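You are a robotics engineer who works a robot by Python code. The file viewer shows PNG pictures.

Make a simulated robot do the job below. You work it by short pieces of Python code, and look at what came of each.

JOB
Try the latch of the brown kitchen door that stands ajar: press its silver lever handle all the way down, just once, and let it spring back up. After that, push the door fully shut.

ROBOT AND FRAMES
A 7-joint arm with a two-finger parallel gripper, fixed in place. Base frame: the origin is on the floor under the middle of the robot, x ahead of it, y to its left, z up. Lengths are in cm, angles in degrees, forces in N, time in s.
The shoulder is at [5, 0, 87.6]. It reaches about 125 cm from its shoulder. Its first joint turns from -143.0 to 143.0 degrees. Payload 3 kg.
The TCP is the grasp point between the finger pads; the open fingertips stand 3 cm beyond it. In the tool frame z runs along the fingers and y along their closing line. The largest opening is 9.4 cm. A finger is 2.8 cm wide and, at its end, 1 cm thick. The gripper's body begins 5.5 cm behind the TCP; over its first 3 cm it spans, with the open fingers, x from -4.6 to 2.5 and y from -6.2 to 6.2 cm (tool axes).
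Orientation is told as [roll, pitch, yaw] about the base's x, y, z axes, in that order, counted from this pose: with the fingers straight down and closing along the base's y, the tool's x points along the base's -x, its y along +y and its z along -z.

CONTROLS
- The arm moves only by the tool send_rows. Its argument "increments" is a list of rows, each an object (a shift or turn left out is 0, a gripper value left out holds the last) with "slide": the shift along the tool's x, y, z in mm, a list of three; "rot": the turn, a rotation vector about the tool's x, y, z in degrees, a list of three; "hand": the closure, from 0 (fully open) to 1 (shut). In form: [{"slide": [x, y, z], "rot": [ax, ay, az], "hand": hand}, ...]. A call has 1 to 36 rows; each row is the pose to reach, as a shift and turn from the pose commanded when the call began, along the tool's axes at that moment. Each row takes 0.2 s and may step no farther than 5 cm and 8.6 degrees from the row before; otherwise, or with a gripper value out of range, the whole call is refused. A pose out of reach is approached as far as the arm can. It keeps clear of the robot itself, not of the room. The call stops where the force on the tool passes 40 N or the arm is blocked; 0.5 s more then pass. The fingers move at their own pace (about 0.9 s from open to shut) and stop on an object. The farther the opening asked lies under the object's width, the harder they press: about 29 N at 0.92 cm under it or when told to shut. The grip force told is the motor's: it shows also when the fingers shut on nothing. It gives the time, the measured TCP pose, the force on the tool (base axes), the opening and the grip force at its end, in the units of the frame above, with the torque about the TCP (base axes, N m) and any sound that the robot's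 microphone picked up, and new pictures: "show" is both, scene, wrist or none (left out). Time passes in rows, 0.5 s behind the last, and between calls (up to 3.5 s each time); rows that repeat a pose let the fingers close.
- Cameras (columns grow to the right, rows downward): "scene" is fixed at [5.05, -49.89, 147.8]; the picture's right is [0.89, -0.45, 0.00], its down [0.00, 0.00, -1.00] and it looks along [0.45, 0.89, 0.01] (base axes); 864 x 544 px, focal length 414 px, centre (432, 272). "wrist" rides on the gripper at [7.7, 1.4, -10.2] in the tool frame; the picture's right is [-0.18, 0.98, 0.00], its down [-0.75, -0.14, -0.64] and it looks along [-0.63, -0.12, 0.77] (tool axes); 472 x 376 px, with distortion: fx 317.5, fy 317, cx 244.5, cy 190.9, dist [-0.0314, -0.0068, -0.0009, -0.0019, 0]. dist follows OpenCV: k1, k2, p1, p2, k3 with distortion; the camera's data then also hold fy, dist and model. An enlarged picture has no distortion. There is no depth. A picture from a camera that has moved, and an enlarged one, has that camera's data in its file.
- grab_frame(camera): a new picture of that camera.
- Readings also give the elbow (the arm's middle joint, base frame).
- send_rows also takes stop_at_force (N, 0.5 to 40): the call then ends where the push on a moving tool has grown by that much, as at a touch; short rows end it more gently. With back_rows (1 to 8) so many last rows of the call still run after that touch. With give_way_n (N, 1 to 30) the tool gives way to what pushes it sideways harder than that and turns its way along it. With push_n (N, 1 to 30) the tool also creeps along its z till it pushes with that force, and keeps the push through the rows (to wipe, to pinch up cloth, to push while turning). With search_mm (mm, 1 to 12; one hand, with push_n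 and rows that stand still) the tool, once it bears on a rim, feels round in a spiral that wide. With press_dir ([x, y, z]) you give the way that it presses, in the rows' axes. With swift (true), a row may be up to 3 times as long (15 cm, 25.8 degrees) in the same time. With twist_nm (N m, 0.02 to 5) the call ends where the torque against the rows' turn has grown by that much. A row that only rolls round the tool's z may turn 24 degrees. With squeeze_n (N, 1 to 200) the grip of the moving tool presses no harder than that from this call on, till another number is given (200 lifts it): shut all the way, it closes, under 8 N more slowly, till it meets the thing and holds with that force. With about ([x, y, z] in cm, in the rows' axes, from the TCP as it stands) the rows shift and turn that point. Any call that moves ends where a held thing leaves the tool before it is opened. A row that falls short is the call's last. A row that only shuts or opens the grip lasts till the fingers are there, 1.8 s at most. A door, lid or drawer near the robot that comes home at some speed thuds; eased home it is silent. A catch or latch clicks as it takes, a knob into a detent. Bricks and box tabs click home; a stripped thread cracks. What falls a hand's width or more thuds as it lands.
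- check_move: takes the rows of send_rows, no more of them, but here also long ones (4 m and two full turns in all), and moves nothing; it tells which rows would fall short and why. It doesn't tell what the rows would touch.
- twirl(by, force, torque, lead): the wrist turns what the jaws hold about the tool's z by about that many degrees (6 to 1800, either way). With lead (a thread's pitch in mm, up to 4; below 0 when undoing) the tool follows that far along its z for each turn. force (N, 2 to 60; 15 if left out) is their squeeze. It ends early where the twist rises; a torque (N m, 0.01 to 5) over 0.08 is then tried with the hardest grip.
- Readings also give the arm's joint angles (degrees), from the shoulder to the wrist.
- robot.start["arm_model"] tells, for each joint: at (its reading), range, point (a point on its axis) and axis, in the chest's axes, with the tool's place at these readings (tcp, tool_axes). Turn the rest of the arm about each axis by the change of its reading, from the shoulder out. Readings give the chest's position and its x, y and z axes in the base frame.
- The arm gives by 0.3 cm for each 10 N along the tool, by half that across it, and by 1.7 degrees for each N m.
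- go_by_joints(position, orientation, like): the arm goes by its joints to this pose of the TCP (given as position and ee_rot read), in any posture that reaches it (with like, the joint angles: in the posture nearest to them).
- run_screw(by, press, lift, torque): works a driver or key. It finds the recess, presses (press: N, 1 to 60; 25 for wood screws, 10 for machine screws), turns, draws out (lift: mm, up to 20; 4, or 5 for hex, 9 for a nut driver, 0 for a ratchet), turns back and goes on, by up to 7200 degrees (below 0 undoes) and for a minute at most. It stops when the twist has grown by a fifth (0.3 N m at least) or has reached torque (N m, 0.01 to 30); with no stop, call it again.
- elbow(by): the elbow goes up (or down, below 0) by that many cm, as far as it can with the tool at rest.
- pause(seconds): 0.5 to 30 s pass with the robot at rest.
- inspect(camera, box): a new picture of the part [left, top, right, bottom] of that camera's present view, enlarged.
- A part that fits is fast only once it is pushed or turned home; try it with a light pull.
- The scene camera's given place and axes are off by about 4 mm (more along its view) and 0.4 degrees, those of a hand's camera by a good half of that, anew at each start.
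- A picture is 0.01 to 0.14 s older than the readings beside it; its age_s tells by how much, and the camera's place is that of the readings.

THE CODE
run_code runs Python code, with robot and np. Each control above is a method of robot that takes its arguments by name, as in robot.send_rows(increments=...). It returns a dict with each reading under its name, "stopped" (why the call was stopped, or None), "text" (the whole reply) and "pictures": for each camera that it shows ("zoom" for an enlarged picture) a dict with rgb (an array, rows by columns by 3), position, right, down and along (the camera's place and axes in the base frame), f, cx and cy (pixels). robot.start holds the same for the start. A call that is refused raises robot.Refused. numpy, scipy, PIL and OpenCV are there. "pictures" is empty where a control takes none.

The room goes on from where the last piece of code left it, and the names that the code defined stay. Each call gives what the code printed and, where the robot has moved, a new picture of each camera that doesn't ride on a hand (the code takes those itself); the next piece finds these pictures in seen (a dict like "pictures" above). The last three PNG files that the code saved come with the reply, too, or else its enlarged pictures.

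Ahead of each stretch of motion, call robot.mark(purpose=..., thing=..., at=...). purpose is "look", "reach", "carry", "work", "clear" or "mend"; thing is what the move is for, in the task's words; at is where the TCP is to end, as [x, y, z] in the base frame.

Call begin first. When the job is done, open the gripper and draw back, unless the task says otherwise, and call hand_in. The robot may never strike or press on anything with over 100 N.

Request:
begin()

```text
The code runs in /workdir/runs/start0.
clock: 0.0
position: [46.51, 40.95, 120.48]
ee_rot: [0.0, 0.0, 0.0]
ft_force: [0.5, -0.2, -0.2]
torque: [0.0, -0.03, -0.01]
opening: 9.39
grasp_force: 0.0
joint angles: [-44.3, 7.5, -0.1, 15.5, 0.1, 31.9, 44.4]
elbow: [27.67, 22.34, 149.11]
chest position: [0.02, -0.02, 96.19]
chest axes: [[1.0, 0.0004, -0.0001], [-0.0004, 1.0, -0.0001], [0.0001, 0.0001, 1.0]]
at 0 s; pictures: scene
```

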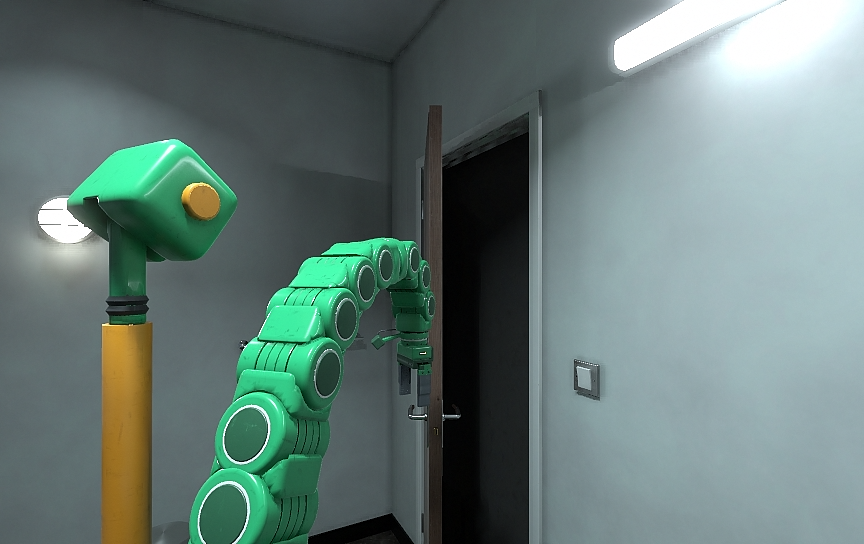

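```python
print(robot.start.keys())
print(robot.start['arm_model'])
from PIL import Image
r=robot.grab_frame(camera='wrist')
print(r['text'])
w0=r['pictures']['wrist']
print({k:v for k,v in w0.items() if k!='rgb'})
Image.fromarray(w0['rgb']).save('w0.png')
z=robot.inspect(camera='scene',box=[370,340,500,460])
z0=z['pictures']['zoom']
print({k:v for k,v in z0.items() if k!='rgb'})
Image.fromarray(z0['rgb']).save('z0.png')
z=robot.inspect(camera='scene',box=[390,80,570,200])
z1=z['pictures']['zoom']
Image.fromarray(z1['rgb']).save('z1.png')
print({k:v for k,v in z1.items() if k!='rgb'})
```

```text
dict_keys(['stopped', 'text', 'clock', 'position', 'ee_rot', 'ft_force', 'torque', 'opening', 'grasp_force', 'joint angles', 'elbow', 'chest position', 'chest axes', 'pictures', 'arm_model'])
{'at': [-44.34, 7.46, -0.06, 15.48, 0.11, 31.9, 44.37], 'range': [[-141.0, 141.0], [-24.0, 37.0], [-36.0, 36.0], [-17.0, 37.0], [-164.0, 164.0], [-39.0, 39.0], [-172.0, 172.0]], 'point': [[4.99, -0.01, -8.48], [7.26, 2.21, 16.04], [11.71, 6.57, 31.17], [27.64, 22.22, 53.04], [33.45, 27.91, 53.85], [46.7, 40.88, 43.98], [46.7, 40.88, 37.98]], 'axis': [[0.0001, 0.0001, -1.0], [-2.0967, 2.1457, 0.0], [1.3227, 1.2925, -0.7614], [-2.7979, 2.8586, -0.0079], [0.711, 0.6962, 0.0993], [-2.0988, 2.1436, 0.0], [-0.0001, -0.0001, -1.0]], 'slides': [False, False, False, False, False, False, False], 'tcp': [46.7, 40.88, 24.48], 'tool_axes': [[-1.0, -0.0004, 0.0001], [-0.0004, 1.0, -0.0001], [-0.0001, -0.0001, -1.0]]}
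taken
{'position': array([ 38.97,  42.21, 130.79]), 'right': array([1.838e-01, 9.829e-01, 7.000e-04]), 'down': array([ 0.7539, -0.1415,  0.6416]), 'along': array([ 0.6308, -0.1174, -0.7671]), 'f': 317.5, 'cx': 244.5, 'cy': 190.9, 'fy': 317.0, 'dist': array([-0.0314, -0.0068, -0.0009, -0.0019,  0.    ]), 'model': 'radial', 'age_s': 0.098}
{'position': array([  5.05, -49.89, 147.8 ]), 'right': array([ 0.8909, -0.4542,  0.    ]), 'down': array([ 0.0023,  0.0045, -1.    ]), 'along': array([0.4542, 0.8909, 0.0051]), 'f': 1876.0, 'cx': 418.4, 'cy': -308.3, 'age_s': 0.096}
{'position': array([  5.05, -49.89, 147.8 ]), 'right': array([ 0.8909, -0.4542,  0.    ]), 'down': array([ 0.0023,  0.0045, -1.    ]), 'along': array([0.4542, 0.8909, 0.0051]), 'f': 1876.0, 'cx': 214.4, 'cy': 870.4, 'age_s': 0.096}
at 0 s; pictures: w0.png, z0.png, z1.png
```

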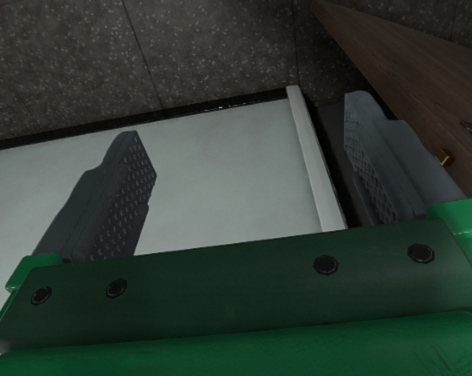

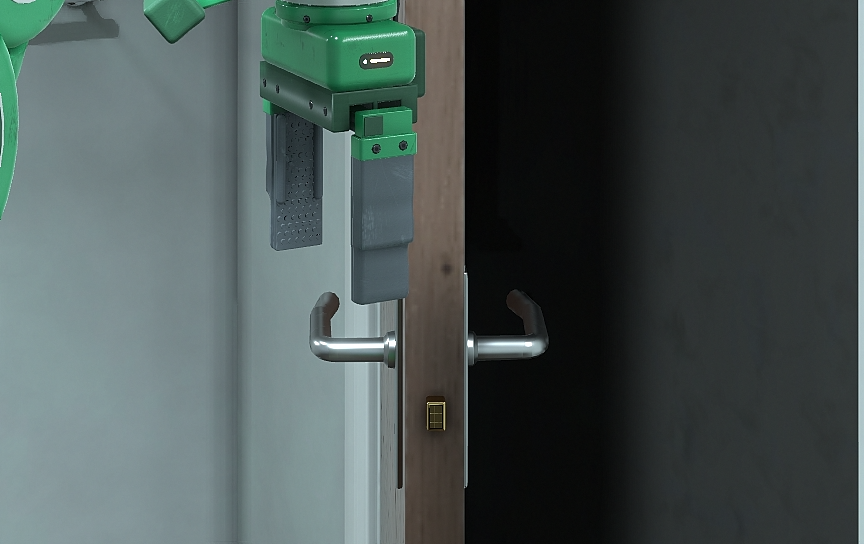

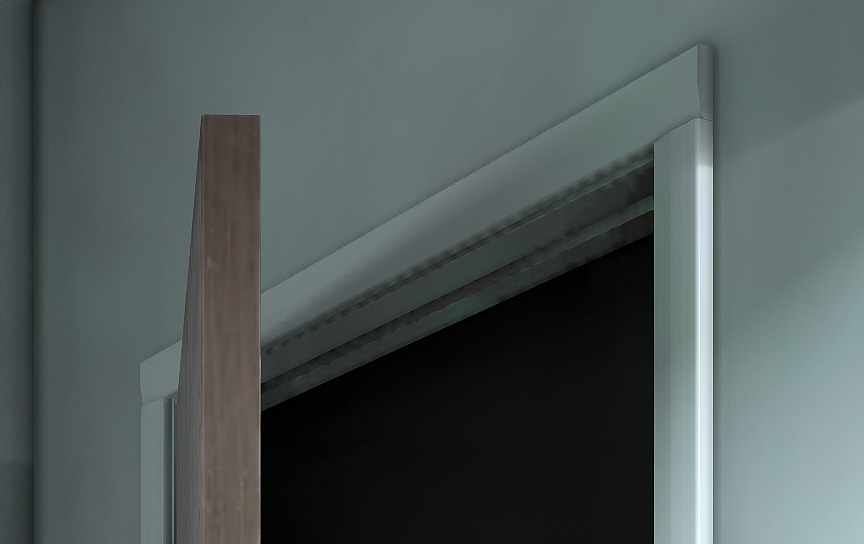

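```python
import cv2
def ray(p,u,v):
    if 'dist' in p and p.get('dist') is not None:
        K=np.array([[p['f'],0,p['cx']],[0,p.get('fy',p['f']),p['cy']],[0,0,1]])
        x,y=cv2.undistortPoints(np.array([[[u,v]]],float),K,np.array(p['dist']))[0,0]
    else:
        x=(u-p['cx'])/p['f'];y=(v-p['cy'])/p.get('fy',p['f'])
    d=np.array(p['along'])+x*np.array(p['right'])+y*np.array(p['down'])
    return np.array(p['position'],float),d/np.linalg.norm(d)
def onz(p,u,v,z=0):
    o,d=ray(p,u,v);return o+d*(z-o[2])/d[2]
def tri(*rs):
    A=np.zeros((3,3));b=np.zeros(3)
    for o,d in rs:
        M=np.eye(3)-np.outer(d,d);A+=M;b+=M@o
    P=np.linalg.solve(A,b)
    return P,[np.linalg.norm(np.cross(P-o,d)) for o,d in rs]
def proj(p,P):
    q=np.array(P,float)-p['position']
    c=np.array([q@p['right'],q@p['down'],q@p['along']])
    if 'dist' in p and p.get('dist') is not None:
        K=np.array([[p['f'],0,p['cx']],[0,p.get('fy',p['f']),p['cy']],[0,0,1]])
        return cv2.projectPoints(c[None],np.zeros(3),np.zeros(3),K,np.array(p['dist']))[0][0,0]
    return np.array([p['cx']+p['f']*c[0]/c[2],p['cy']+p.get('fy',p['f'])*c[1]/c[2]])
def bright(a,g=0.6):
    return (255*(a/255.)**g).astype(np.uint8)
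wz=robot.inspect(camera='wrist',box=[272,0,472,190])['pictures']['zoom']
print({k:v for k,v in wz.items() if k!='rgb'},wz['rgb'].shape)
Image.fromarray(bright(wz['rgb'])).save('a.png')
z2=robot.inspect(camera='scene',box=[400,395,472,440])['pictures']['zoom']
print({k:v for k,v in z2.items() if k!='rgb'},z2['rgb'].shape)
Image.fromarray(bright(z2['rgb'],0.8)).save('b.png')
z3=robot.inspect(camera='scene',box=[340,440,560,544])['pictures']['zoom']
print({k:v for k,v in z3.items() if k!='rgb'},z3['rgb'].shape)
Image.fromarray(bright(z3['rgb'],0.7)).save('c.png')
for uv in [(0,140),(150,113),(286,88),(298,86)]:
    print(uv,onz(w0,*uv))
print(tri(ray(w0,444,157),ray(z0,436,415)))
```

```text
{'position': array([ 38.97,  42.21, 130.79]), 'right': array([1.838e-01, 9.829e-01, 7.000e-04]), 'down': array([ 0.7539, -0.1415,  0.6416]), 'along': array([ 0.6308, -0.1174, -0.7671]), 'f': 604.8, 'cx': -10.7, 'cy': 377.7, 'age_s': 0.098} (376, 472, 3)
{'position': array([  5.05, -49.89, 147.8 ]), 'right': array([ 0.8909, -0.4542,  0.    ]), 'down': array([ 0.0023,  0.0045, -1.    ]), 'along': array([0.4542, 0.8909, 0.0051]), 'f': 4965.8, 'cx': 384.0, 'cy': -1474.0, 'age_s': 0.096} (544, 864, 3)
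{'position': array([  5.05, -49.89, 147.8 ]), 'right': array([ 0.8909, -0.4542,  0.    ]), 'down': array([ 0.0023,  0.0045, -1.    ]), 'along': array([0.4542, 0.8909, 0.0051]), 'f': 1625.2, 'cx': 361.3, 'cy': -524.2, 'age_s': 0.096} (544, 864, 3)
(0, 140) [ 93.48478327 -87.50481936   0.        ]
(150, 113) [ 94.11718458 -10.89725718   0.        ]
(286, 88) [93.82702276 49.96911158  0.        ]
(298, 86) [93.87002644 55.0544564   0.        ]
(array([ 63.26490294,  61.50245268, 100.14451045]), [np.float64(0.11174825384393507), np.float64(0.11174825384394908)])
at 0 s; pictures: a.png, b.png, c.png
```

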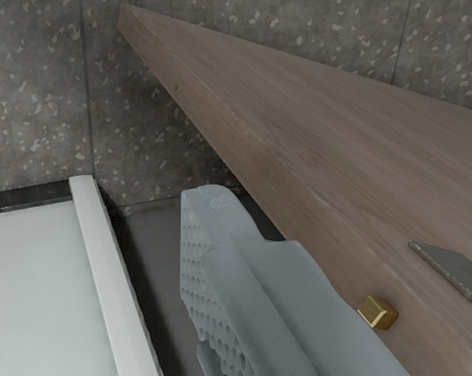

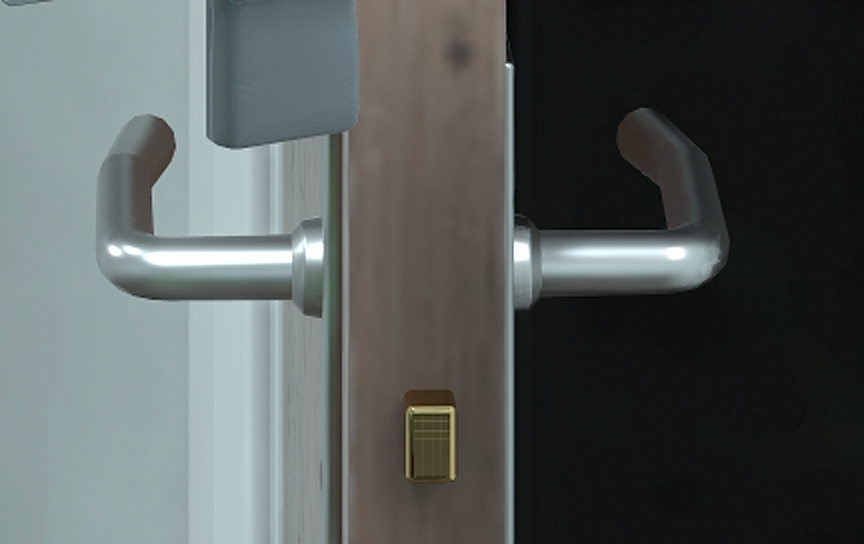

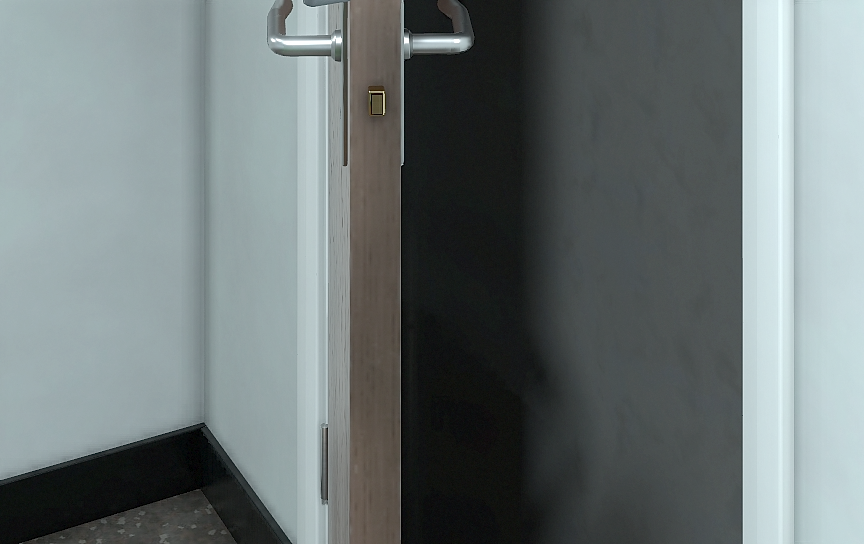

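```python
def onplane(p,u,v,P0,n):
    o,d=ray(p,u,v);n=np.array(n,float);return o+d*((np.array(P0)-o)@n)/(d@n)
np.set_printoptions(precision=2,suppress=True)
for x in (92.5,93.5,94.5):
    print('hinge',onplane(z3,324,460,[x,0,0],[1,0,0]), 'casing', onplane(z3,743,400,[x,0,0],[1,0,0]),onplane(z3,785,400,[x,0,0],[1,0,0]))
print('door bottom')
for uv in [(123,3),(116,27),(250,40),(350,70),(471,109)]:
    print(uv,onz(wz,*uv,0.8))
print('casing',onz(wz,69,178),onz(wz,92,175))
print('latch',tri(ray(wz,374,314),ray(z2,431,443)))
# top of door
for uv in [(202,115),(260,115)]:
    print(onplane(z1,*uv,[63.8,62.6,0],[0.42,0.9,0]))
for zt in (199,200,201):
    print(zt,onz(z1,202,115,zt),onz(z1,260,115,zt),onz(z1,177,395,zt))
print('plate bottom corner',tri(ray(wz,408,244),ray(z3,344,165)),tri(ray(wz,412,240),ray(z3,347,165)))
```

```text
hinge [ 92.5  131.79  27.12] casing [92.5  53.61 73.66] [92.5  48.66 76.14]
hinge [ 93.5  133.87  25.74] casing [93.5  54.8  72.81] [93.5  49.78 75.32]
hinge [ 94.5  135.95  24.36] casing [94.5  55.98 71.96] [94.5  50.91 74.5 ]
door bottom
(123, 3) [61.78 63.15  0.8 ]
(116, 27) [65.46 61.68  0.8 ]
(250, 40) [72.37 86.73  0.8 ]
(350, 70) [ 81.41 106.52   0.8 ]
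(471, 109) [ 93.64 132.24   0.8 ]
casing [93.23 50.07  0.  ] [93.49 55.12  0.  ]
latch (array([ 63.27,  61.37, 100.17]), [np.float64(0.18187800741762586), np.float64(0.1818780074176423)])
[ 61.91  63.48 199.62]
[ 65.47  61.82 199.68]
199 [ 61.22  62.12 199.  ] [ 64.68  60.36 199.  ] [ 91.37 128.13 199.  ]
200 [ 62.32  64.31 200.  ] [ 65.85  62.51 200.  ] [ 93.06 131.6  200.  ]
201 [ 63.42  66.5  201.  ] [ 67.01  64.67 201.  ] [ 94.75 135.08 201.  ]
plate bottom corner (array([63.07, 66.62, 93.47]), [np.float64(0.17026133262426657), np.float64(0.1702613326242684)]) (array([63.29, 67.02, 93.16]), [np.float64(0.07886837414782512), np.float64(0.07886837414783325)])
at 0 s; pictures: none, as the robot has not moved
```

```python
C0=np.array([61.85,63.3,0]);th=np.radians(24.7)
e=np.array([np.sin(th),np.cos(th),0]);n=np.array([-np.cos(th),np.sin(th),0]);up=np.array([0,0,1.])
def dc(P):
    q=np.array(P)-C0;return np.array([q@e,q@n,q[2]])
def wd(s,t,z): return C0+s*e+t*n+z*up
for uv in [(408,244),(412,240),(462,253)]:
    print(uv,dc(onplane(wz,*uv,wd(0,0.3,0),n)),dc(onz(wz,*uv,93.3)))
for s in (5.5,6,6.5):
    print('neck',dc(onplane(z2,300,268,wd(s,0,0),e)),dc(onplane(z2,125,268,wd(s,0,0),e)),dc(onplane(z2,200,237,wd(s,0,0),e)),dc(onplane(z2,200,300,wd(s,0,0),e)),dc(onplane(z2,97,250,wd(s,0,0),e)))
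zl=dc(onplane(z2,300,268,wd(6,0,0),e))[2]
for uv in [(125,178),(150,140),(152,115)]:
    print(uv,dc(onz(z2,*uv,zl)))
print('plate top',dc(onplane(z2,510,65,wd(4,0,0),e)))
```

```text
(408, 244) [ 3.08  0.3  94.08] [ 3.76  0.05 93.3 ]
(412, 240) [ 4.03  0.3  93.06] [ 3.82  0.37 93.3 ]
(462, 253) [ 8.05  0.3  93.08] [ 7.83  0.37 93.3 ]
neck [  5.5    1.2  102.22] [  5.5    5.84 102.28] [  5.5    3.85 103.08] [  5.5    3.85 101.41] [  5.5    6.58 102.77]
neck [  6.     1.19 102.05] [  6.     5.85 102.11] [  6.     3.85 102.91] [  6.     3.85 101.23] [  6.     6.59 102.6 ]
neck [  6.5    1.18 101.87] [  6.5    5.85 101.94] [  6.5    3.85 102.74] [  6.5    3.85 101.06] [  6.5    6.6  102.43]
(125, 178) [ 13.52   5.94 102.05]
(150, 140) [ 16.84   5.26 102.05]
(152, 115) [ 19.12   5.21 102.05]
plate top [  4.    -4.29 107.99]
at 0 s; pictures: none, as the robot has not moved
```

```python
from scipy.spatial.transform import Rotation as Rot, Slerp
R0=np.diag([-1.,1,-1])
def Rof(rpy): return Rot.from_euler('xyz',rpy,degrees=True).as_matrix()@R0
def rpyof(R): return Rot.from_matrix(R@R0.T).as_euler('xyz',degrees=True)
cmdP=np.array(robot.start['position'],float);cmdR=Rof(robot.start['ee_rot'])
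def mkrows(poses,P0=None,Rr=None):
    P0=cmdP if P0 is None else P0;Rr=cmdR if Rr is None else Rr
    rows=[]
    for p in poses:
        row={'slide':(Rr.T@(p[0]-P0)*10).tolist(),'rot':Rot.from_matrix(Rr.T@p[1]).as_rotvec(degrees=True).tolist()}
        if len(p)>2 and p[2] is not None: row['hand']=float(p[2])
        rows.append(row)
    return rows
def horiz(az,tilt=0):
    a=np.radians(az);t=np.radians(tilt)
    z=np.array([np.cos(a)*np.cos(t),np.sin(a)*np.cos(t),-np.sin(t)]);y=np.array([-np.sin(a),np.cos(a),0]);x=np.cross(y,z)
    return np.column_stack([x,y,z])
Rh=horiz(-24.7)
def levrot(a): return Rot.from_rotvec(n*np.radians(a)).as_matrix()
print('lever dir at 40',levrot(40)@e)
S=wd(5.9,5.8,102.1)
Ppre=wd(13.5,13,105.5);Pc=wd(13.5,5.3,104.4)
poses=[(Ppre,Rh),(Pc,Rh)]+[(S+levrot(a)@(Pc-S),levrot(a)@Rh) for a in (25,50)]+[(Pc,Rh),(wd(13.5,3,110),Rh),(np.array([78,71,110.]),horiz(-12)),(np.array([92,69.5,110.]),horiz(0))]
for k in (1,4,8):
    c=robot.check_move(increments=mkrows(poses[:k]));print(c)
```

```text
lever dir at 40 [ 0.32  0.7  -0.64]
{'stopped': None, 'text': "would fall short: row 1 (row 1: the arm can't take that pose from this posture; short by 8.8 cm and 19.0 degrees; no clear posture reaches the last pose from here; it does with the tool turned by [0.0, 0.0, 30.0] degrees about the base axes)", 'would fall short': "row 1 (row 1: the arm can't take that pose from this posture; short by 8.8 cm and 19.0 degrees; no clear posture reaches the last pose from here; it does with the tool turned by [0.0, 0.0, 30.0] degrees about the base axes)", 'pictures': {}}
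{'stopped': None, 'text': "would fall short: row 1, 2, 3, 4 (row 1: the arm can't take that pose from this posture; short by 8.8 cm and 19.0 degrees; no clear posture reaches the last pose from here; it does with the tool turned by [10.0, 21.0, 19.0] degrees about the base axes)", 'would fall short': "row 1, 2, 3, 4 (row 1: the arm can't take that pose from this posture; short by 8.8 cm and 19.0 degrees; no clear posture reaches the last pose from here; it does with the tool turned by [10.0, 21.0, 19.0] degrees about the base axes)", 'pictures': {}}
{'stopped': None, 'text': "would fall short: row 1, 2, 3, 4, 5, 6, 7, 8 (row 1: the arm can't take that pose from this posture; short by 8.8 cm and 19.0 degrees; no clear posture reaches the last pose from here)", 'would fall short': "row 1, 2, 3, 4, 5, 6, 7, 8 (row 1: the arm can't take that pose from this posture; short by 8.8 cm and 19.0 degrees; no clear posture reaches the last pose from here)", 'pictures': {}}
at 0 s; pictures: scene
```

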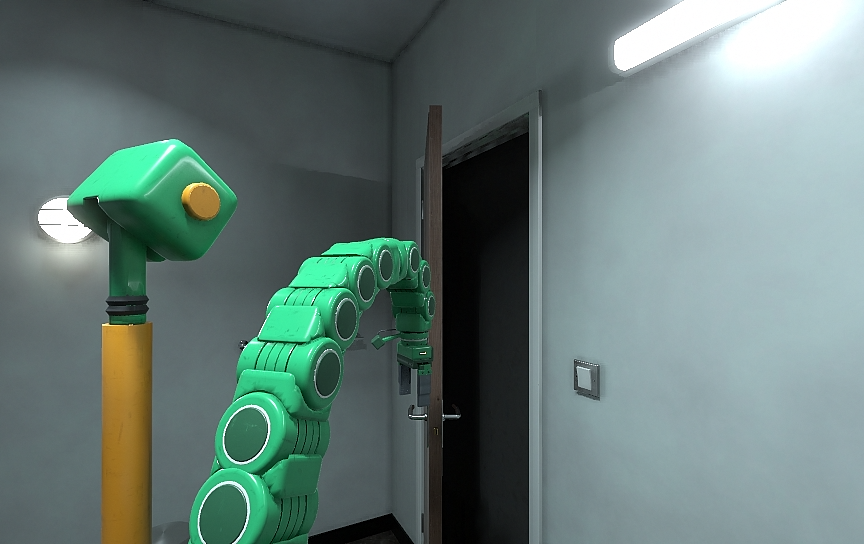

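```python
import re
def chk(poses,P0=None,Rr=None):
    try:
        c=robot.check_move(increments=mkrows(poses,P0,Rr))
    except robot.Refused as ex:
        return 'REF '+str(ex)
    return c['text']
for tilt in (0,15,30,45,60):
    for az in (-24.7,-10,5,20,35):
        R=horiz(az,tilt)
        poses=[(Pc+up*3+n*2,R),(Pc,R)]+[(S+levrot(a)@(Pc-S),R) for a in (25,50)]
        print(tilt,az,chk(poses)[:140])
```

```text
0 -24.7 would fall short: row 1, 2, 3, 4 (row 1: the arm can't take that pose from this posture; short by 8.4 cm and 18.0 degrees; no clear posture 
0 -10 would fall short: row 1, 2, 3, 4 (row 1: the arm can't take that pose from this posture; short by 1.7 cm and 4.0 degrees; no clear posture r
0 5 every row is in reach
0 20 every row is in reach
0 35 every row is in reach
15 -24.7 would fall short: row 1, 2, 3, 4 (row 1: the arm can't take that pose from this posture; short by 9.7 cm and 18.0 degrees; no clear posture 
15 -10 would fall short: row 1, 2, 3, 4 (row 1: the arm can't take that pose from this posture; short by 3.2 cm and 5.0 degrees; no clear posture r
15 5 every row is in reach
15 20 every row is in reach
15 35 every row is in reach
30 -24.7 would fall short: row 1, 2, 3, 4 (row 1: the arm can't take that pose from this posture; short by 11.2 cm and 17.0 degrees; no clear posture
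30 -10 would fall short: row 1, 2, 3, 4 (row 1: the arm can't take that pose from this posture; short by 5.6 cm and 8.0 degrees; no clear posture r
30 5 every row is in reach
30 20 every row is in reach
30 35 every row is in reach
45 -24.7 would fall short: row 1, 2, 3, 4 (row 1: joint 6 at its end (1 is at the shoulder); short by 13.1 cm and 15.0 degrees; no clear posture reac
45 -10 would fall short: row 1, 2, 3, 4 (row 1: the arm can't take that pose from this posture; short by 9.0 cm and 9.0 degrees; no clear posture r
45 5 would fall short: row 1, 2, 3 (row 1: the arm can't take that pose from this posture; short by 3.5 cm and 4.0 degrees; another posture of th
45 20 every row is in reach
45 35 every row is in reach
60 -24.7 would fall short: row 1, 2, 3, 4 (row 1: joint 6 at its end (1 is at the shoulder); short by 15.3 cm and 14.0 degrees; no clear posture reac
60 -10 would fall short: row 1, 2, 3, 4 (row 1: joint 6 at its end (1 is at the shoulder); short by 12.6 cm and 9.0 degrees; no clear posture reach
60 5 would fall short: row 1, 2, 3, 4 (row 1: the arm can't take that pose from this posture; short by 9.7 cm and 6.0 degrees; no clear posture r
60 20 would fall short: row 1, 2, 3 (row 1: the arm can't take that pose from this posture; short by 6.4 cm and 5.0 degrees; no clear posture reac
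60 35 would fall short: row 1, 2, 3 (row 1: the arm can't take that pose from this posture; short by 3.7 cm and 4.0 degrees; another posture of th
at 0 s; pictures: scene
```

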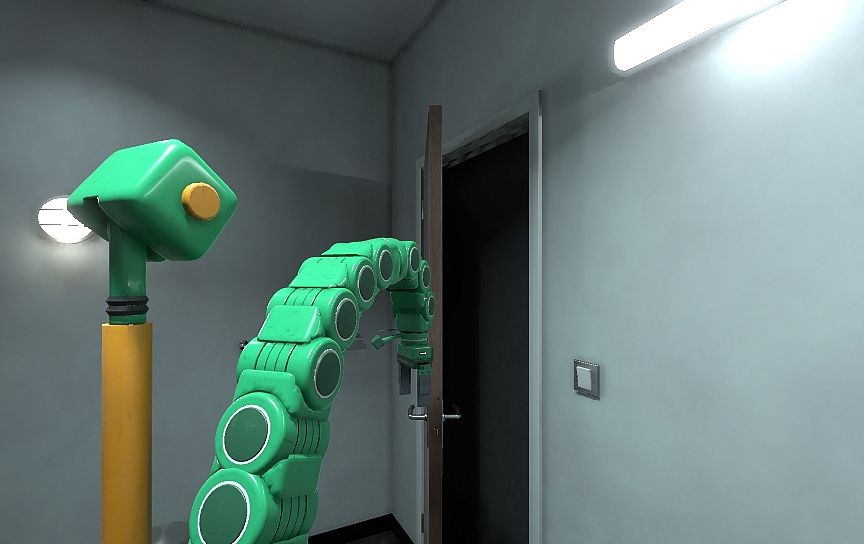

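```python
H=np.array([93.5,133.8,0])
def doorrot(a): return Rot.from_rotvec(up*np.radians(a)).as_matrix()
def Rpress(az,tilt): 
    return Rot.from_rotvec(e*np.radians(tilt)).as_matrix()@horiz(az)
for tilt in (0,8):
    for az in (5,10,15,20):
        R=Rpress(az,tilt)
        Q=wd(13.5,5.85,102.1)-R[:,0]*0.85   # contact
        P=Q-R@np.array([1.4,0,1.2])
        poses=[(P+up*2+n*4,R),(P,R)]+[(S+levrot(a)@(P-S),levrot(a)@R) for a in (20,35,45,55)]
        print(tilt,az,R[:,2],dc(P),'corner',dc(P+R@np.array([2.5,-6.2,-5.5])),chk(poses)[:130])
```

```text
0 5 [1.   0.09 0.  ] [ 12.91   6.89 104.35] corner [  4.79   8.6  101.85] every row is in reach
0 10 [0.98 0.17 0.  ] [ 12.82   6.84 104.35] corner [  4.59   7.83 101.85] every row is in reach
0 15 [0.97 0.26 0.  ] [ 12.73   6.77 104.35] corner [  4.45   7.04 101.85] every row is in reach
0 20 [0.94 0.34 0.  ] [ 12.66   6.7  104.35] corner [  4.38   6.25 101.85] every row is in reach
8 5 [ 0.99  0.09 -0.12] [ 12.91   6.57 104.47] corner [  4.79   8.61 102.23] would fall short: row 6 (row 6: the arm can't take that pose from this posture; short by 1.4 cm and 11.0 degrees; no clear posture
8 10 [ 0.98  0.18 -0.11] [ 12.82   6.51 104.47] corner [  4.59   7.84 102.13] every row is in reach
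8 15 [ 0.96  0.26 -0.11] [ 12.73   6.45 104.46] corner [  4.45   7.07 102.02] every row is in reach
8 20 [ 0.93  0.34 -0.1 ] [ 12.66   6.38 104.45] corner [  4.38   6.28 101.91] every row is in reach
at 0 s; pictures: scene
```

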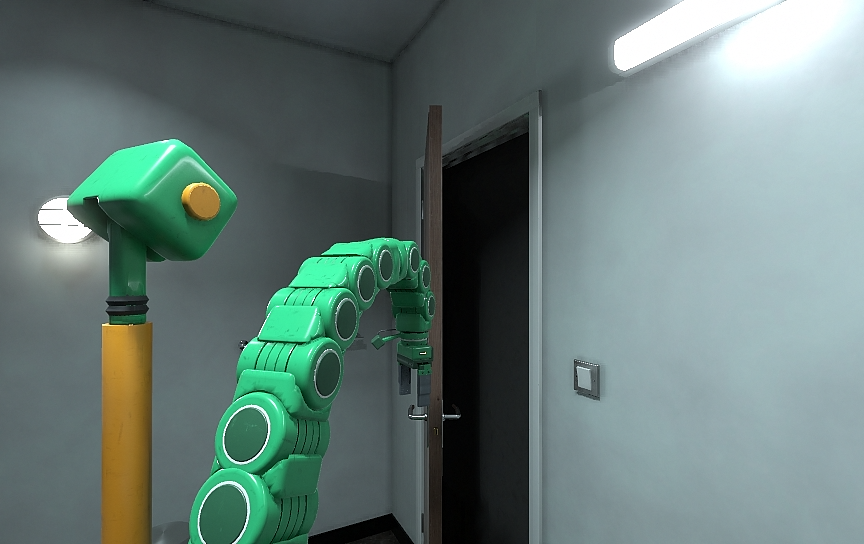

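```python
for q in [(-1.4,-5.7,3),(1.4,-5.7,3),(-1.4,4.7,3),(1.4,4.7,3)]:
    print(q,proj(z0,cmdP+cmdR@np.array(q)))
Rp=Rpress(7,3)
Q=wd(13.8,5.85,102.1)-Rp[:,0]*0.85
Pc=Q-Rp@np.array([1.4,0,1.0])
Ppre=Pc+up*2.2-Rp[:,2]*2.5
def ease(u): return u*u*(3-2*u)
def bez(pts,u):
    pts=[np.array(p,float) for p in pts]
    while len(pts)>1: pts=[(1-u)*a+u*b for a,b in zip(pts,pts[1:])]
    return pts[0]
def slerp(Ra,Rb,u): return Ra@Rot.from_rotvec(u*Rot.from_matrix(Ra.T@Rb).as_rotvec()).as_matrix()
N=22
ctrl=[cmdP,wd(-14,12,116),wd(5,16,108),Ppre]
app=[(bez(ctrl,ease(i/N)),slerp(cmdR,Rp,ease(min(1,i/(N-2)))),min(1,i/12)) for i in range(1,N+1)]
import itertools
body=np.array(list(itertools.product(np.linspace(-4.6,2.5,4),np.linspace(-6.2,6.2,7),(-5.5,-8.5,-12))))
camb=np.array(list(itertools.product((5.5,10),(-1,3.8),(-8.5,-13))))
fing=np.array(list(itertools.product((-1.4,1.4),(-1.2,1.2),np.linspace(-5.5,3,8))))
def segd(X,a,b):
    a=np.array(a,float);b=np.array(b,float);u=np.clip((X-a)@(b-a)/((b-a)@(b-a)),0,1);return np.linalg.norm(X-a-u[:,None]*(b-a),axis=1)
def clear(P,R,pts,da=0):
    W=P+pts@R.T
    W=H+(W-H)@doorrot(-da).T
    X=np.array([dc(w) for w in W])
    dd=np.hypot(np.maximum(-X[:,0],0),np.maximum(X[:,1],0)).min()
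    dl=min(segd(X,(5.9,0,102.1),(5.9,5.85,102.1)).min(),segd(X,(5.9,5.85,102.1),(17.5,5.85,102.1)).min())-0.85
    return round(dd,1),round(dl,1)
for p in app: print(dc(p[0]),clear(p[0],p[1],body),clear(p[0],p[1],camb),clear(p[0],p[1],fing))
print(chk(app))
```

```text
(-1.4, -5.7, 3) [408.81 298.91]
(1.4, -5.7, 3) [358.84 307.  ]
(-1.4, 4.7, 3) [324.8  245.87]
(1.4, 4.7, 3) [278.28 252.59]
[-26.49   4.73 120.4 ] (np.float64(19.2), np.float64(33.6)) (np.float64(27.8), np.float64(40.7)) (np.float64(25.1), np.float64(33.5))
[-25.82   5.11 120.16] (np.float64(18.8), np.float64(33.1)) (np.float64(27.6), np.float64(40.1)) (np.float64(24.4), np.float64(32.7))
[-24.73   5.7  119.77] (np.float64(18.0), np.float64(32.3)) (np.float64(27.3), np.float64(39.2)) (np.float64(23.4), np.float64(31.6))
[-23.26   6.45 119.24] (np.float64(17.1), np.float64(31.3)) (np.float64(26.8), np.float64(37.9)) (np.float64(22.0), np.float64(30.0))
[-21.42   7.32 118.55] (np.float64(16.2), np.float64(29.9)) (np.float64(26.3), np.float64(36.3)) (np.float64(20.3), np.float64(28.0))
[-19.23   8.26 117.74] (np.float64(15.3), np.float64(28.4)) (np.float64(25.8), np.float64(34.5)) (np.float64(18.4), np.float64(25.7))
[-16.76   9.22 116.8 ] (np.float64(14.6), np.float64(26.8)) (np.float64(25.3), np.float64(32.4)) (np.float64(16.3), np.float64(23.2))
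[-14.05  10.14 115.76] (np.float64(14.4), np.float64(25.1)) (np.float64(24.8), np.float64(30.2)) (np.float64(14.3), np.float64(20.5))
[-11.17  10.96 114.66] (np.float64(14.6), np.float64(23.3)) (np.float64(24.4), np.float64(27.8)) (np.float64(12.5), np.float64(17.7))
[ -8.19  11.65 113.53] (np.float64(14.6), np.float64(21.5)) (np.float64(24.1), np.float64(25.5)) (np.float64(11.1), np.float64(15.0))
[ -5.22  12.16 112.4 ] (np.float64(14.5), np.float64(19.8)) (np.float64(23.2), np.float64(23.3)) (np.float64(10.0), np.float64(12.3))
[ -2.32  12.47 111.31] (np.float64(14.1), np.float64(18.0)) (np.float64(22.4), np.float64(21.2)) (np.float64(9.2), np.float64(9.8))
[  0.41  12.56 110.31] (np.float64(13.5), np.float64(16.1)) (np.float64(21.5), np.float64(19.2)) (np.float64(9.1), np.float64(7.8))
[  2.92  12.44 109.41] (np.float64(12.9), np.float64(14.1)) (np.float64(20.8), np.float64(17.1)) (np.float64(9.0), np.float64(6.1))
[  5.15  12.11 108.65] (np.float64(12.5), np.float64(12.2)) (np.float64(20.0), np.float64(15.1)) (np.float64(8.7), np.float64(4.8))
[  7.06  11.62 108.02] (np.float64(12.2), np.float64(10.3)) (np.float64(19.3), np.float64(13.5)) (np.float64(8.2), np.float64(4.0))
[  8.63  11.02 107.54] (np.float64(11.8), np.float64(8.7)) (np.float64(18.4), np.float64(12.1)) (np.float64(7.7), np.float64(3.4))
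[  9.88  10.36 107.19] (np.float64(11.4), np.float64(7.2)) (np.float64(17.5), np.float64(10.9)) (np.float64(7.1), np.float64(2.8))
[ 10.81   9.73 106.95] (np.float64(10.9), np.float64(6.0)) (np.float64(16.8), np.float64(10.1)) (np.float64(6.5), np.float64(2.5))
[ 11.46   9.2  106.8 ] (np.float64(10.4), np.float64(5.2)) (np.float64(16.2), np.float64(9.5)) (np.float64(5.9), np.float64(2.3))
[ 11.83   8.84 106.73] (np.float64(10.0), np.float64(4.7)) (np.float64(15.8), np.float64(9.1)) (np.float64(5.6), np.float64(2.2))
[ 11.96   8.71 106.7 ] (np.float64(9.9), np.float64(4.5)) (np.float64(15.7), np.float64(9.0)) (np.float64(5.5), np.float64(2.2))
every row is in reach
at 0 s; pictures: scene
```

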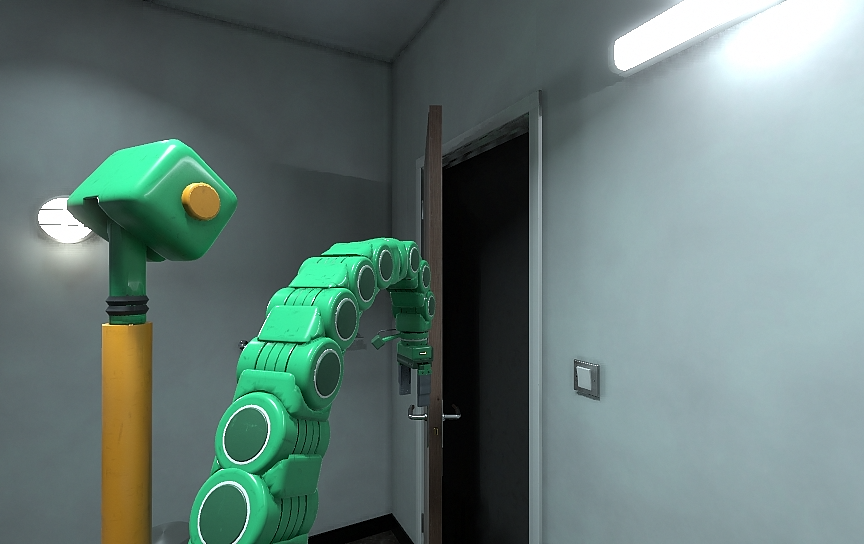

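```python
def go(poses,**kw):
    global cmdP,cmdR,last
    r=robot.send_rows(increments=mkrows(poses),**kw)
    last=r
    print(r['text'])
    mp=np.array(r['position'],float);mR=Rof(r['ee_rot'])
    if r['stopped']: cmdP,cmdR=mp,mR
    else: cmdP,cmdR=np.array(poses[-1][0],float),poses[-1][1]
    print('stopped',r['stopped'],'err',mp-poses[-1][0],Rot.from_matrix(mR@poses[-1][1].T).as_rotvec(degrees=True))
    return r
robot.mark(purpose='reach',thing='silver lever handle',at=Ppre.tolist())
r=go(app,show='wrist')
w1=r['pictures']['wrist']
Image.fromarray(bright(w1['rgb'],0.7)).resize((944,752),Image.LANCZOS).save('a.png')
z4=robot.inspect(camera='scene',box=[370,375,480,445])['pictures']['zoom']
Image.fromarray(bright(z4['rgb'],0.8)).save('b.png')
```

```text
clock: 4.9
position: [59.09, 77.71, 106.82]
ee_rot: [30.3, -86.8, -23.3]
ft_force: [-0.5, -0.3, 0.6]
torque: [-0.01, 0.0, -0.01]
opening: 0.0
grasp_force: 22.6
joint angles: [-34.0, 25.8, -25.7, 4.6, -79.6, 25.2, 101.3]
elbow: [26.6, 49.58, 112.53]
joints allow a turn about the tool's z of: [100.0, -280.0]
chest position: [0.03, -0.02, 96.19]
chest axes: [[1.0, 0.0004, -0.0001], [-0.0004, 1.0, -0.0001], [0.0001, 0.0001, 1.0]]
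stopped None err [ 0.15 -0.09  0.12] [0.01 0.21 0.  ]
at 5 s; pictures: scene, a.png, b.png
```

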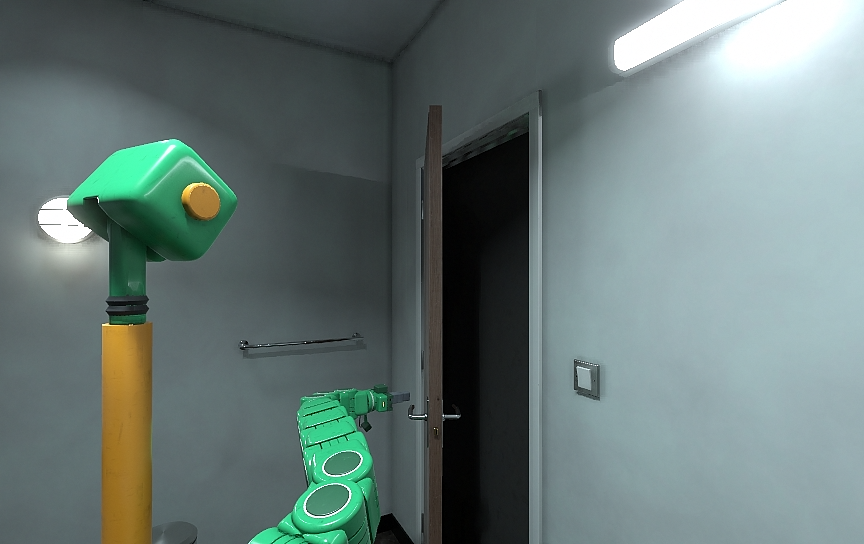

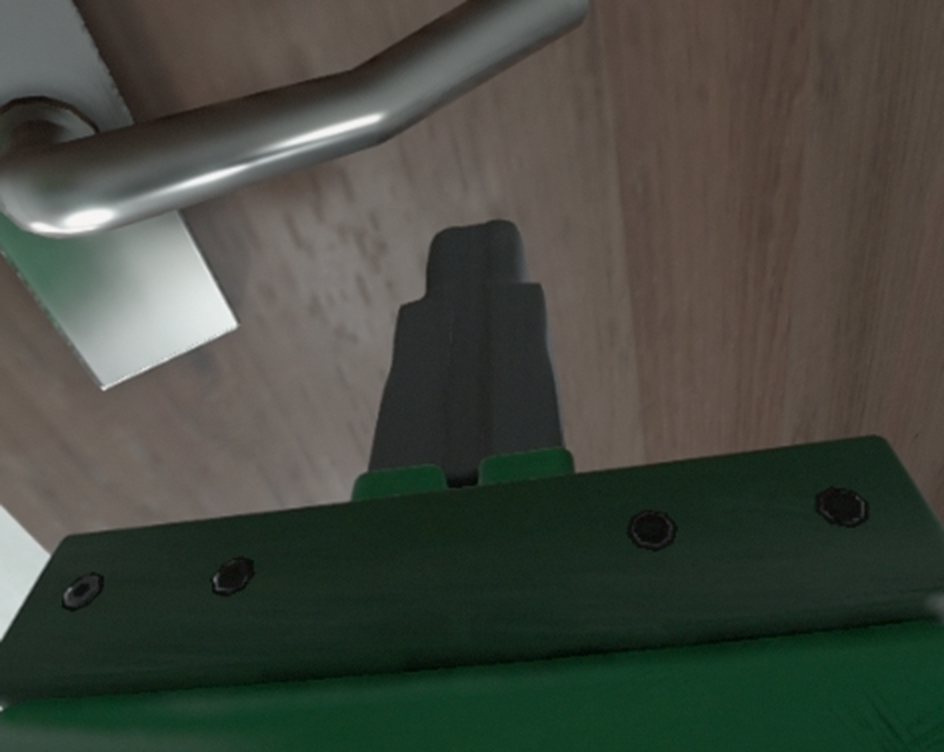

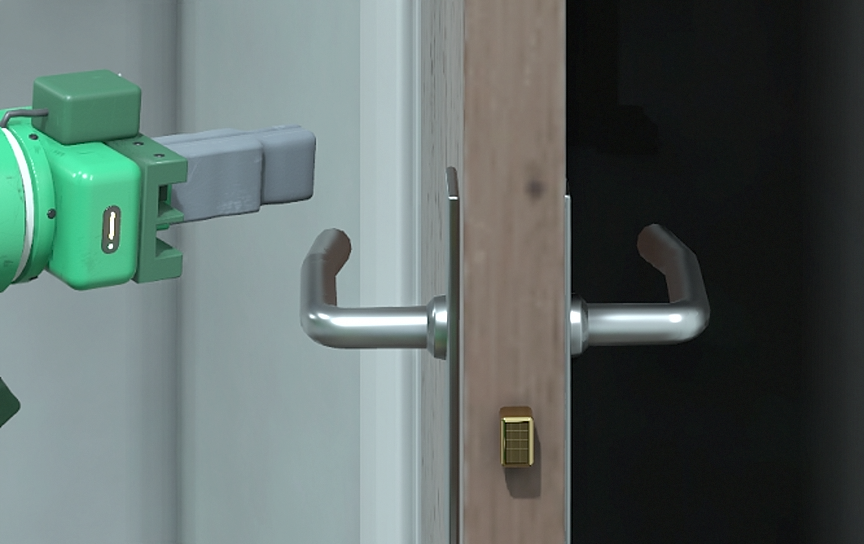

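```python
for nm,a,b in [('kink',(368,105),(319,268)),('end',(570,-2),(334,244)),('plate top near',(104,389),(449,198)),('plate top far',(238,326),(446,168)),('elbow',(45,190),(321,327))]:
    P,err=tri(ray(w1,a[0]/2,a[1]/2),ray(z4,*b));print(nm,dc(P),np.array(err))
im=cv2.resize(bright(w1['rgb'],0.7),None,fx=2,fy=2)
for s in np.arange(5.9,18,1):
    u=proj(w1,wd(s,5.85,102.1))*2;cv2.circle(im,(int(u[0]),int(u[1])),4,(255,0,0),-1)
for t in np.arange(0,6,1):
    u=proj(w1,wd(5.9,t,102.1))*2;cv2.circle(im,(int(u[0]),int(u[1])),4,(255,255,0),-1)
mp=np.array(last['position']);mR=Rof(last['ee_rot'])
for q in [(1.4,-1,3),(1.4,1,3),(2.5,-6.2,-5.5),(2.5,6.2,-5.5)]:
    u=proj(w1,mp+mR@np.array(q))*2;cv2.circle(im,(int(u[0]),int(u[1])),4,(0,255,255),-1);print(proj(z4,mp+mR@np.array(q)))
Image.fromarray(im).save('a.png')
```

```text
kink [ 11.94   5.87 102.5 ] [0.12 0.12]
end [ 17.38   5.28 101.86] [0.05 0.05]
plate top near [  4.05   0.53 107.91] [0.06 0.06]
plate top far [  7.94   0.52 107.92] [0.11 0.11]
elbow [  6.17   5.74 101.98] [0.09 0.09]
[327.78 201.32]
[304.08 188.39]
[212.84 290.91]
[ 73.87 203.97]
at 5 s; pictures: a.png
```

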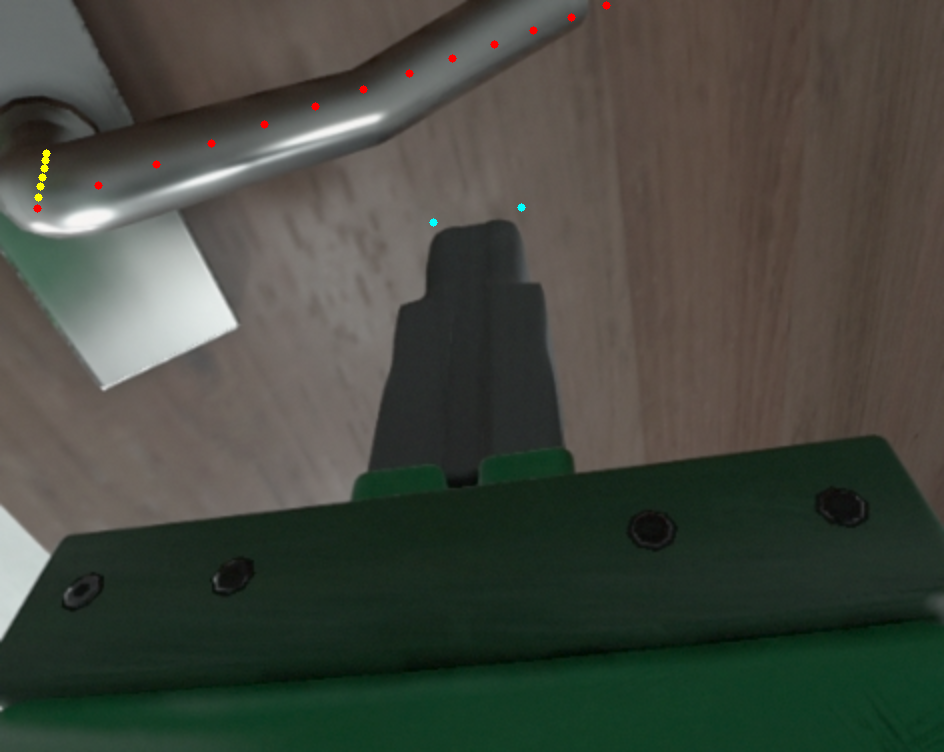

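```python
S=wd(6.0,5.8,102.0)
Q=wd(14.6,5.55,102.25)-Rp[:,0]*0.85
Pc=Q-Rp@np.array([1.4,0,0.8])
def arc(a): return (S+levrot(a)@(Pc-S),levrot(a)@Rp)
desc=[(bez([cmdP,Pc+up*1.8,Pc],u),Rp) for u in np.linspace(0,1,9)[1:]]
poses=desc+[arc(a) for a in np.arange(2.5,20.1,2.5)]
c=chk(poses+[arc(a) for a in (30,40,45,50,55)]);print(c,[clear(p[0],p[1],body) for p in desc[-2:]])
if 'every row' in chk(poses+[arc(a) for a in (30,40,45,50)]):
    robot.mark(purpose='work',thing='silver lever handle',at=arc(40)[0].tolist())
    r=go(poses,show='wrist',stop_at_force=30)
    w2=r['pictures']['wrist']
    Image.fromarray(bright(w2['rgb'],0.7)).resize((944,752),Image.LANCZOS).save('a.png')
    z5=robot.inspect(camera='scene',box=[370,385,480,455])['pictures']['zoom']
    Image.fromarray(bright(z5['rgb'],0.8)).save('b.png')
```

```text
every row is in reach [(np.float64(7.3), np.float64(1.1)), (np.float64(7.3), np.float64(1.0))]
clock: 9.0
position: [62.35, 79.11, 101.57]
ee_rot: [-50.4, -69.8, 56.7]
ft_force: [0.1, 1.3, 2.0]
torque: [0.0, 0.01, 0.0]
opening: 0.0
grasp_force: 22.5
joint angles: [-47.8, 27.2, -14.9, 3.8, -75.0, 23.6, 78.2]
elbow: [28.4, 52.73, 111.39]
joints allow a turn about the tool's z of: [130.0, -250.0]
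chest position: [0.02, -0.02, 96.19]
chest axes: [[1.0, 0.0004, 0.0], [-0.0004, 1.0, -0.0001], [0.0, 0.0001, 1.0]]
stopped None err [-0.03  0.03 -0.01] [-0.04 -0.09 -0.15]
at 9 s; pictures: scene, a.png, b.png
```

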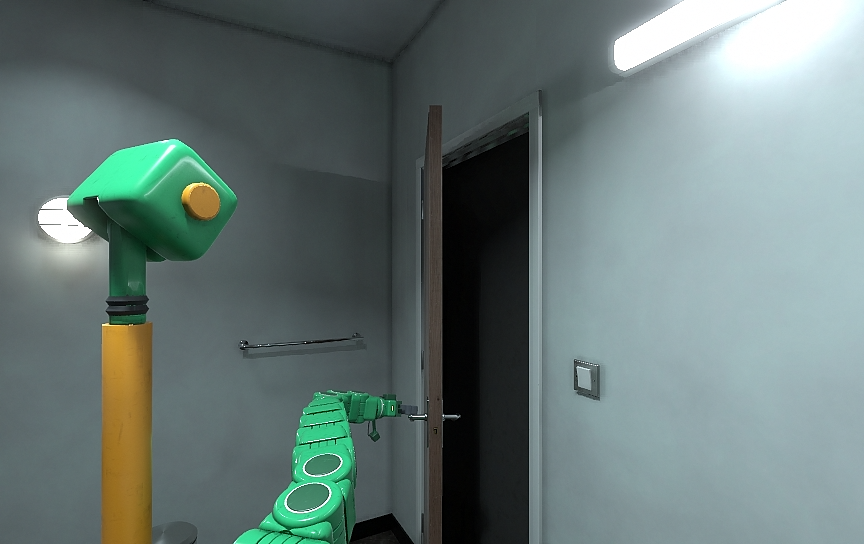

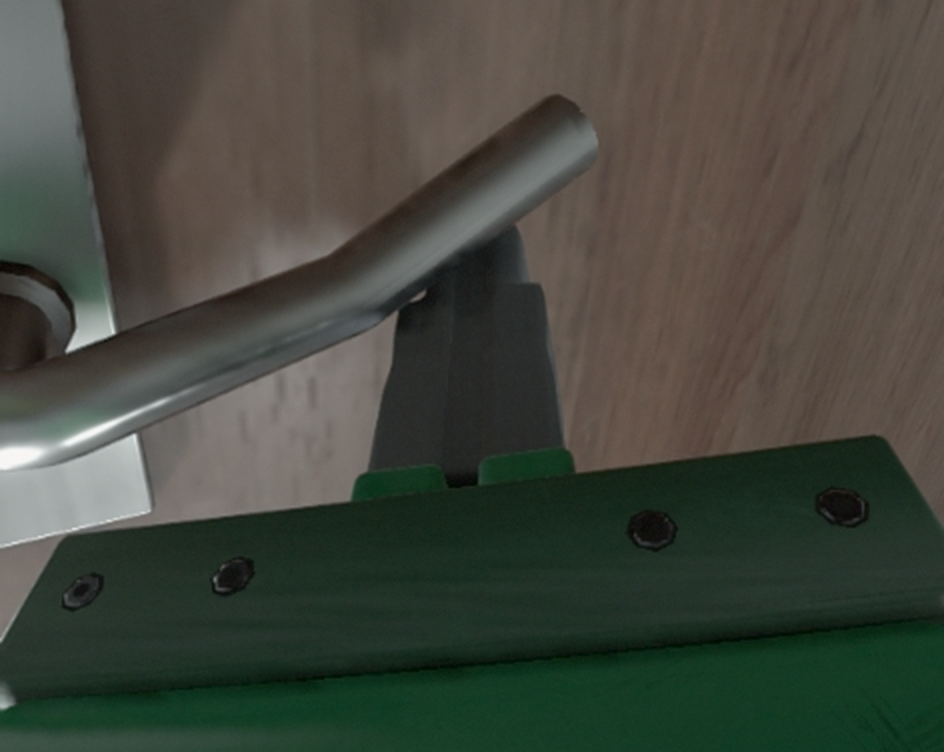

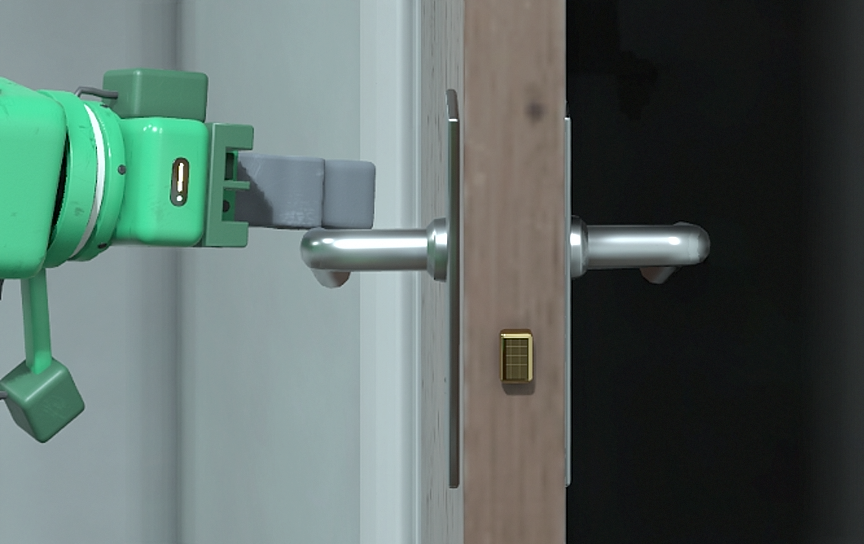

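```python
poses=[arc(a) for a in np.arange(21.25,57.6,1.25)]
print(chk(poses))
r=go(poses,show='wrist',stop_at_force=8)
def ang(P):
    a=dc(P)-dc(S);b=dc(Pc)-dc(S);return np.degrees(np.arctan2(b[2],b[0])-np.arctan2(a[2],a[0]))
print('angle',ang(r['position']))
w3=r['pictures']['wrist']
Image.fromarray(bright(w3['rgb'],0.7)).resize((944,752),Image.LANCZOS).save('a.png')
z6=robot.inspect(camera='scene',box=[370,385,480,455])['pictures']['zoom']
Image.fromarray(bright(z6['rgb'],0.8)).save('b.png')
```

```text
would fall short: row 30 (row 30: the arm can't take that pose from this posture; short by 0.2 cm and 3.0 degrees; no clear posture reaches the last pose from here; it does with the tool turned by [6.0, 11.0, 8.0] degrees about the base axes)
clock: 13.3
position: [62.16, 78.48, 98.74]
ee_rot: [-55.5, -48.8, 61.7]
ft_force: [1.6, 2.0, 5.3]
torque: [-0.09, 0.03, 0.0]
opening: 0.0
grasp_force: 22.2
joint angles: [-57.3, 28.6, -8.3, 1.2, -66.4, 25.2, 49.3]
elbow: [27.66, 54.68, 110.23]
joints allow a turn about the tool's z of: [140.0, -220.0]
chest position: [0.02, -0.02, 96.19]
chest axes: [[1.0, 0.0004, 0.0], [-0.0004, 1.0, -0.0001], [0.0, 0.0001, 1.0]]
stopped in row 19: the force on the tool changed by as much as was asked; the commanded pose now lies on the row's line, as far along as the tool got
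stopped stopped in row 19: the force on the tool changed by as much as was asked; the commanded pose now lies on the row's line, as far along as the tool got err [0.63 1.24 2.28] [14.72 -7.15  0.54]
angle 39.574434258904475
at 13 s; pictures: scene, a.png, b.png
```

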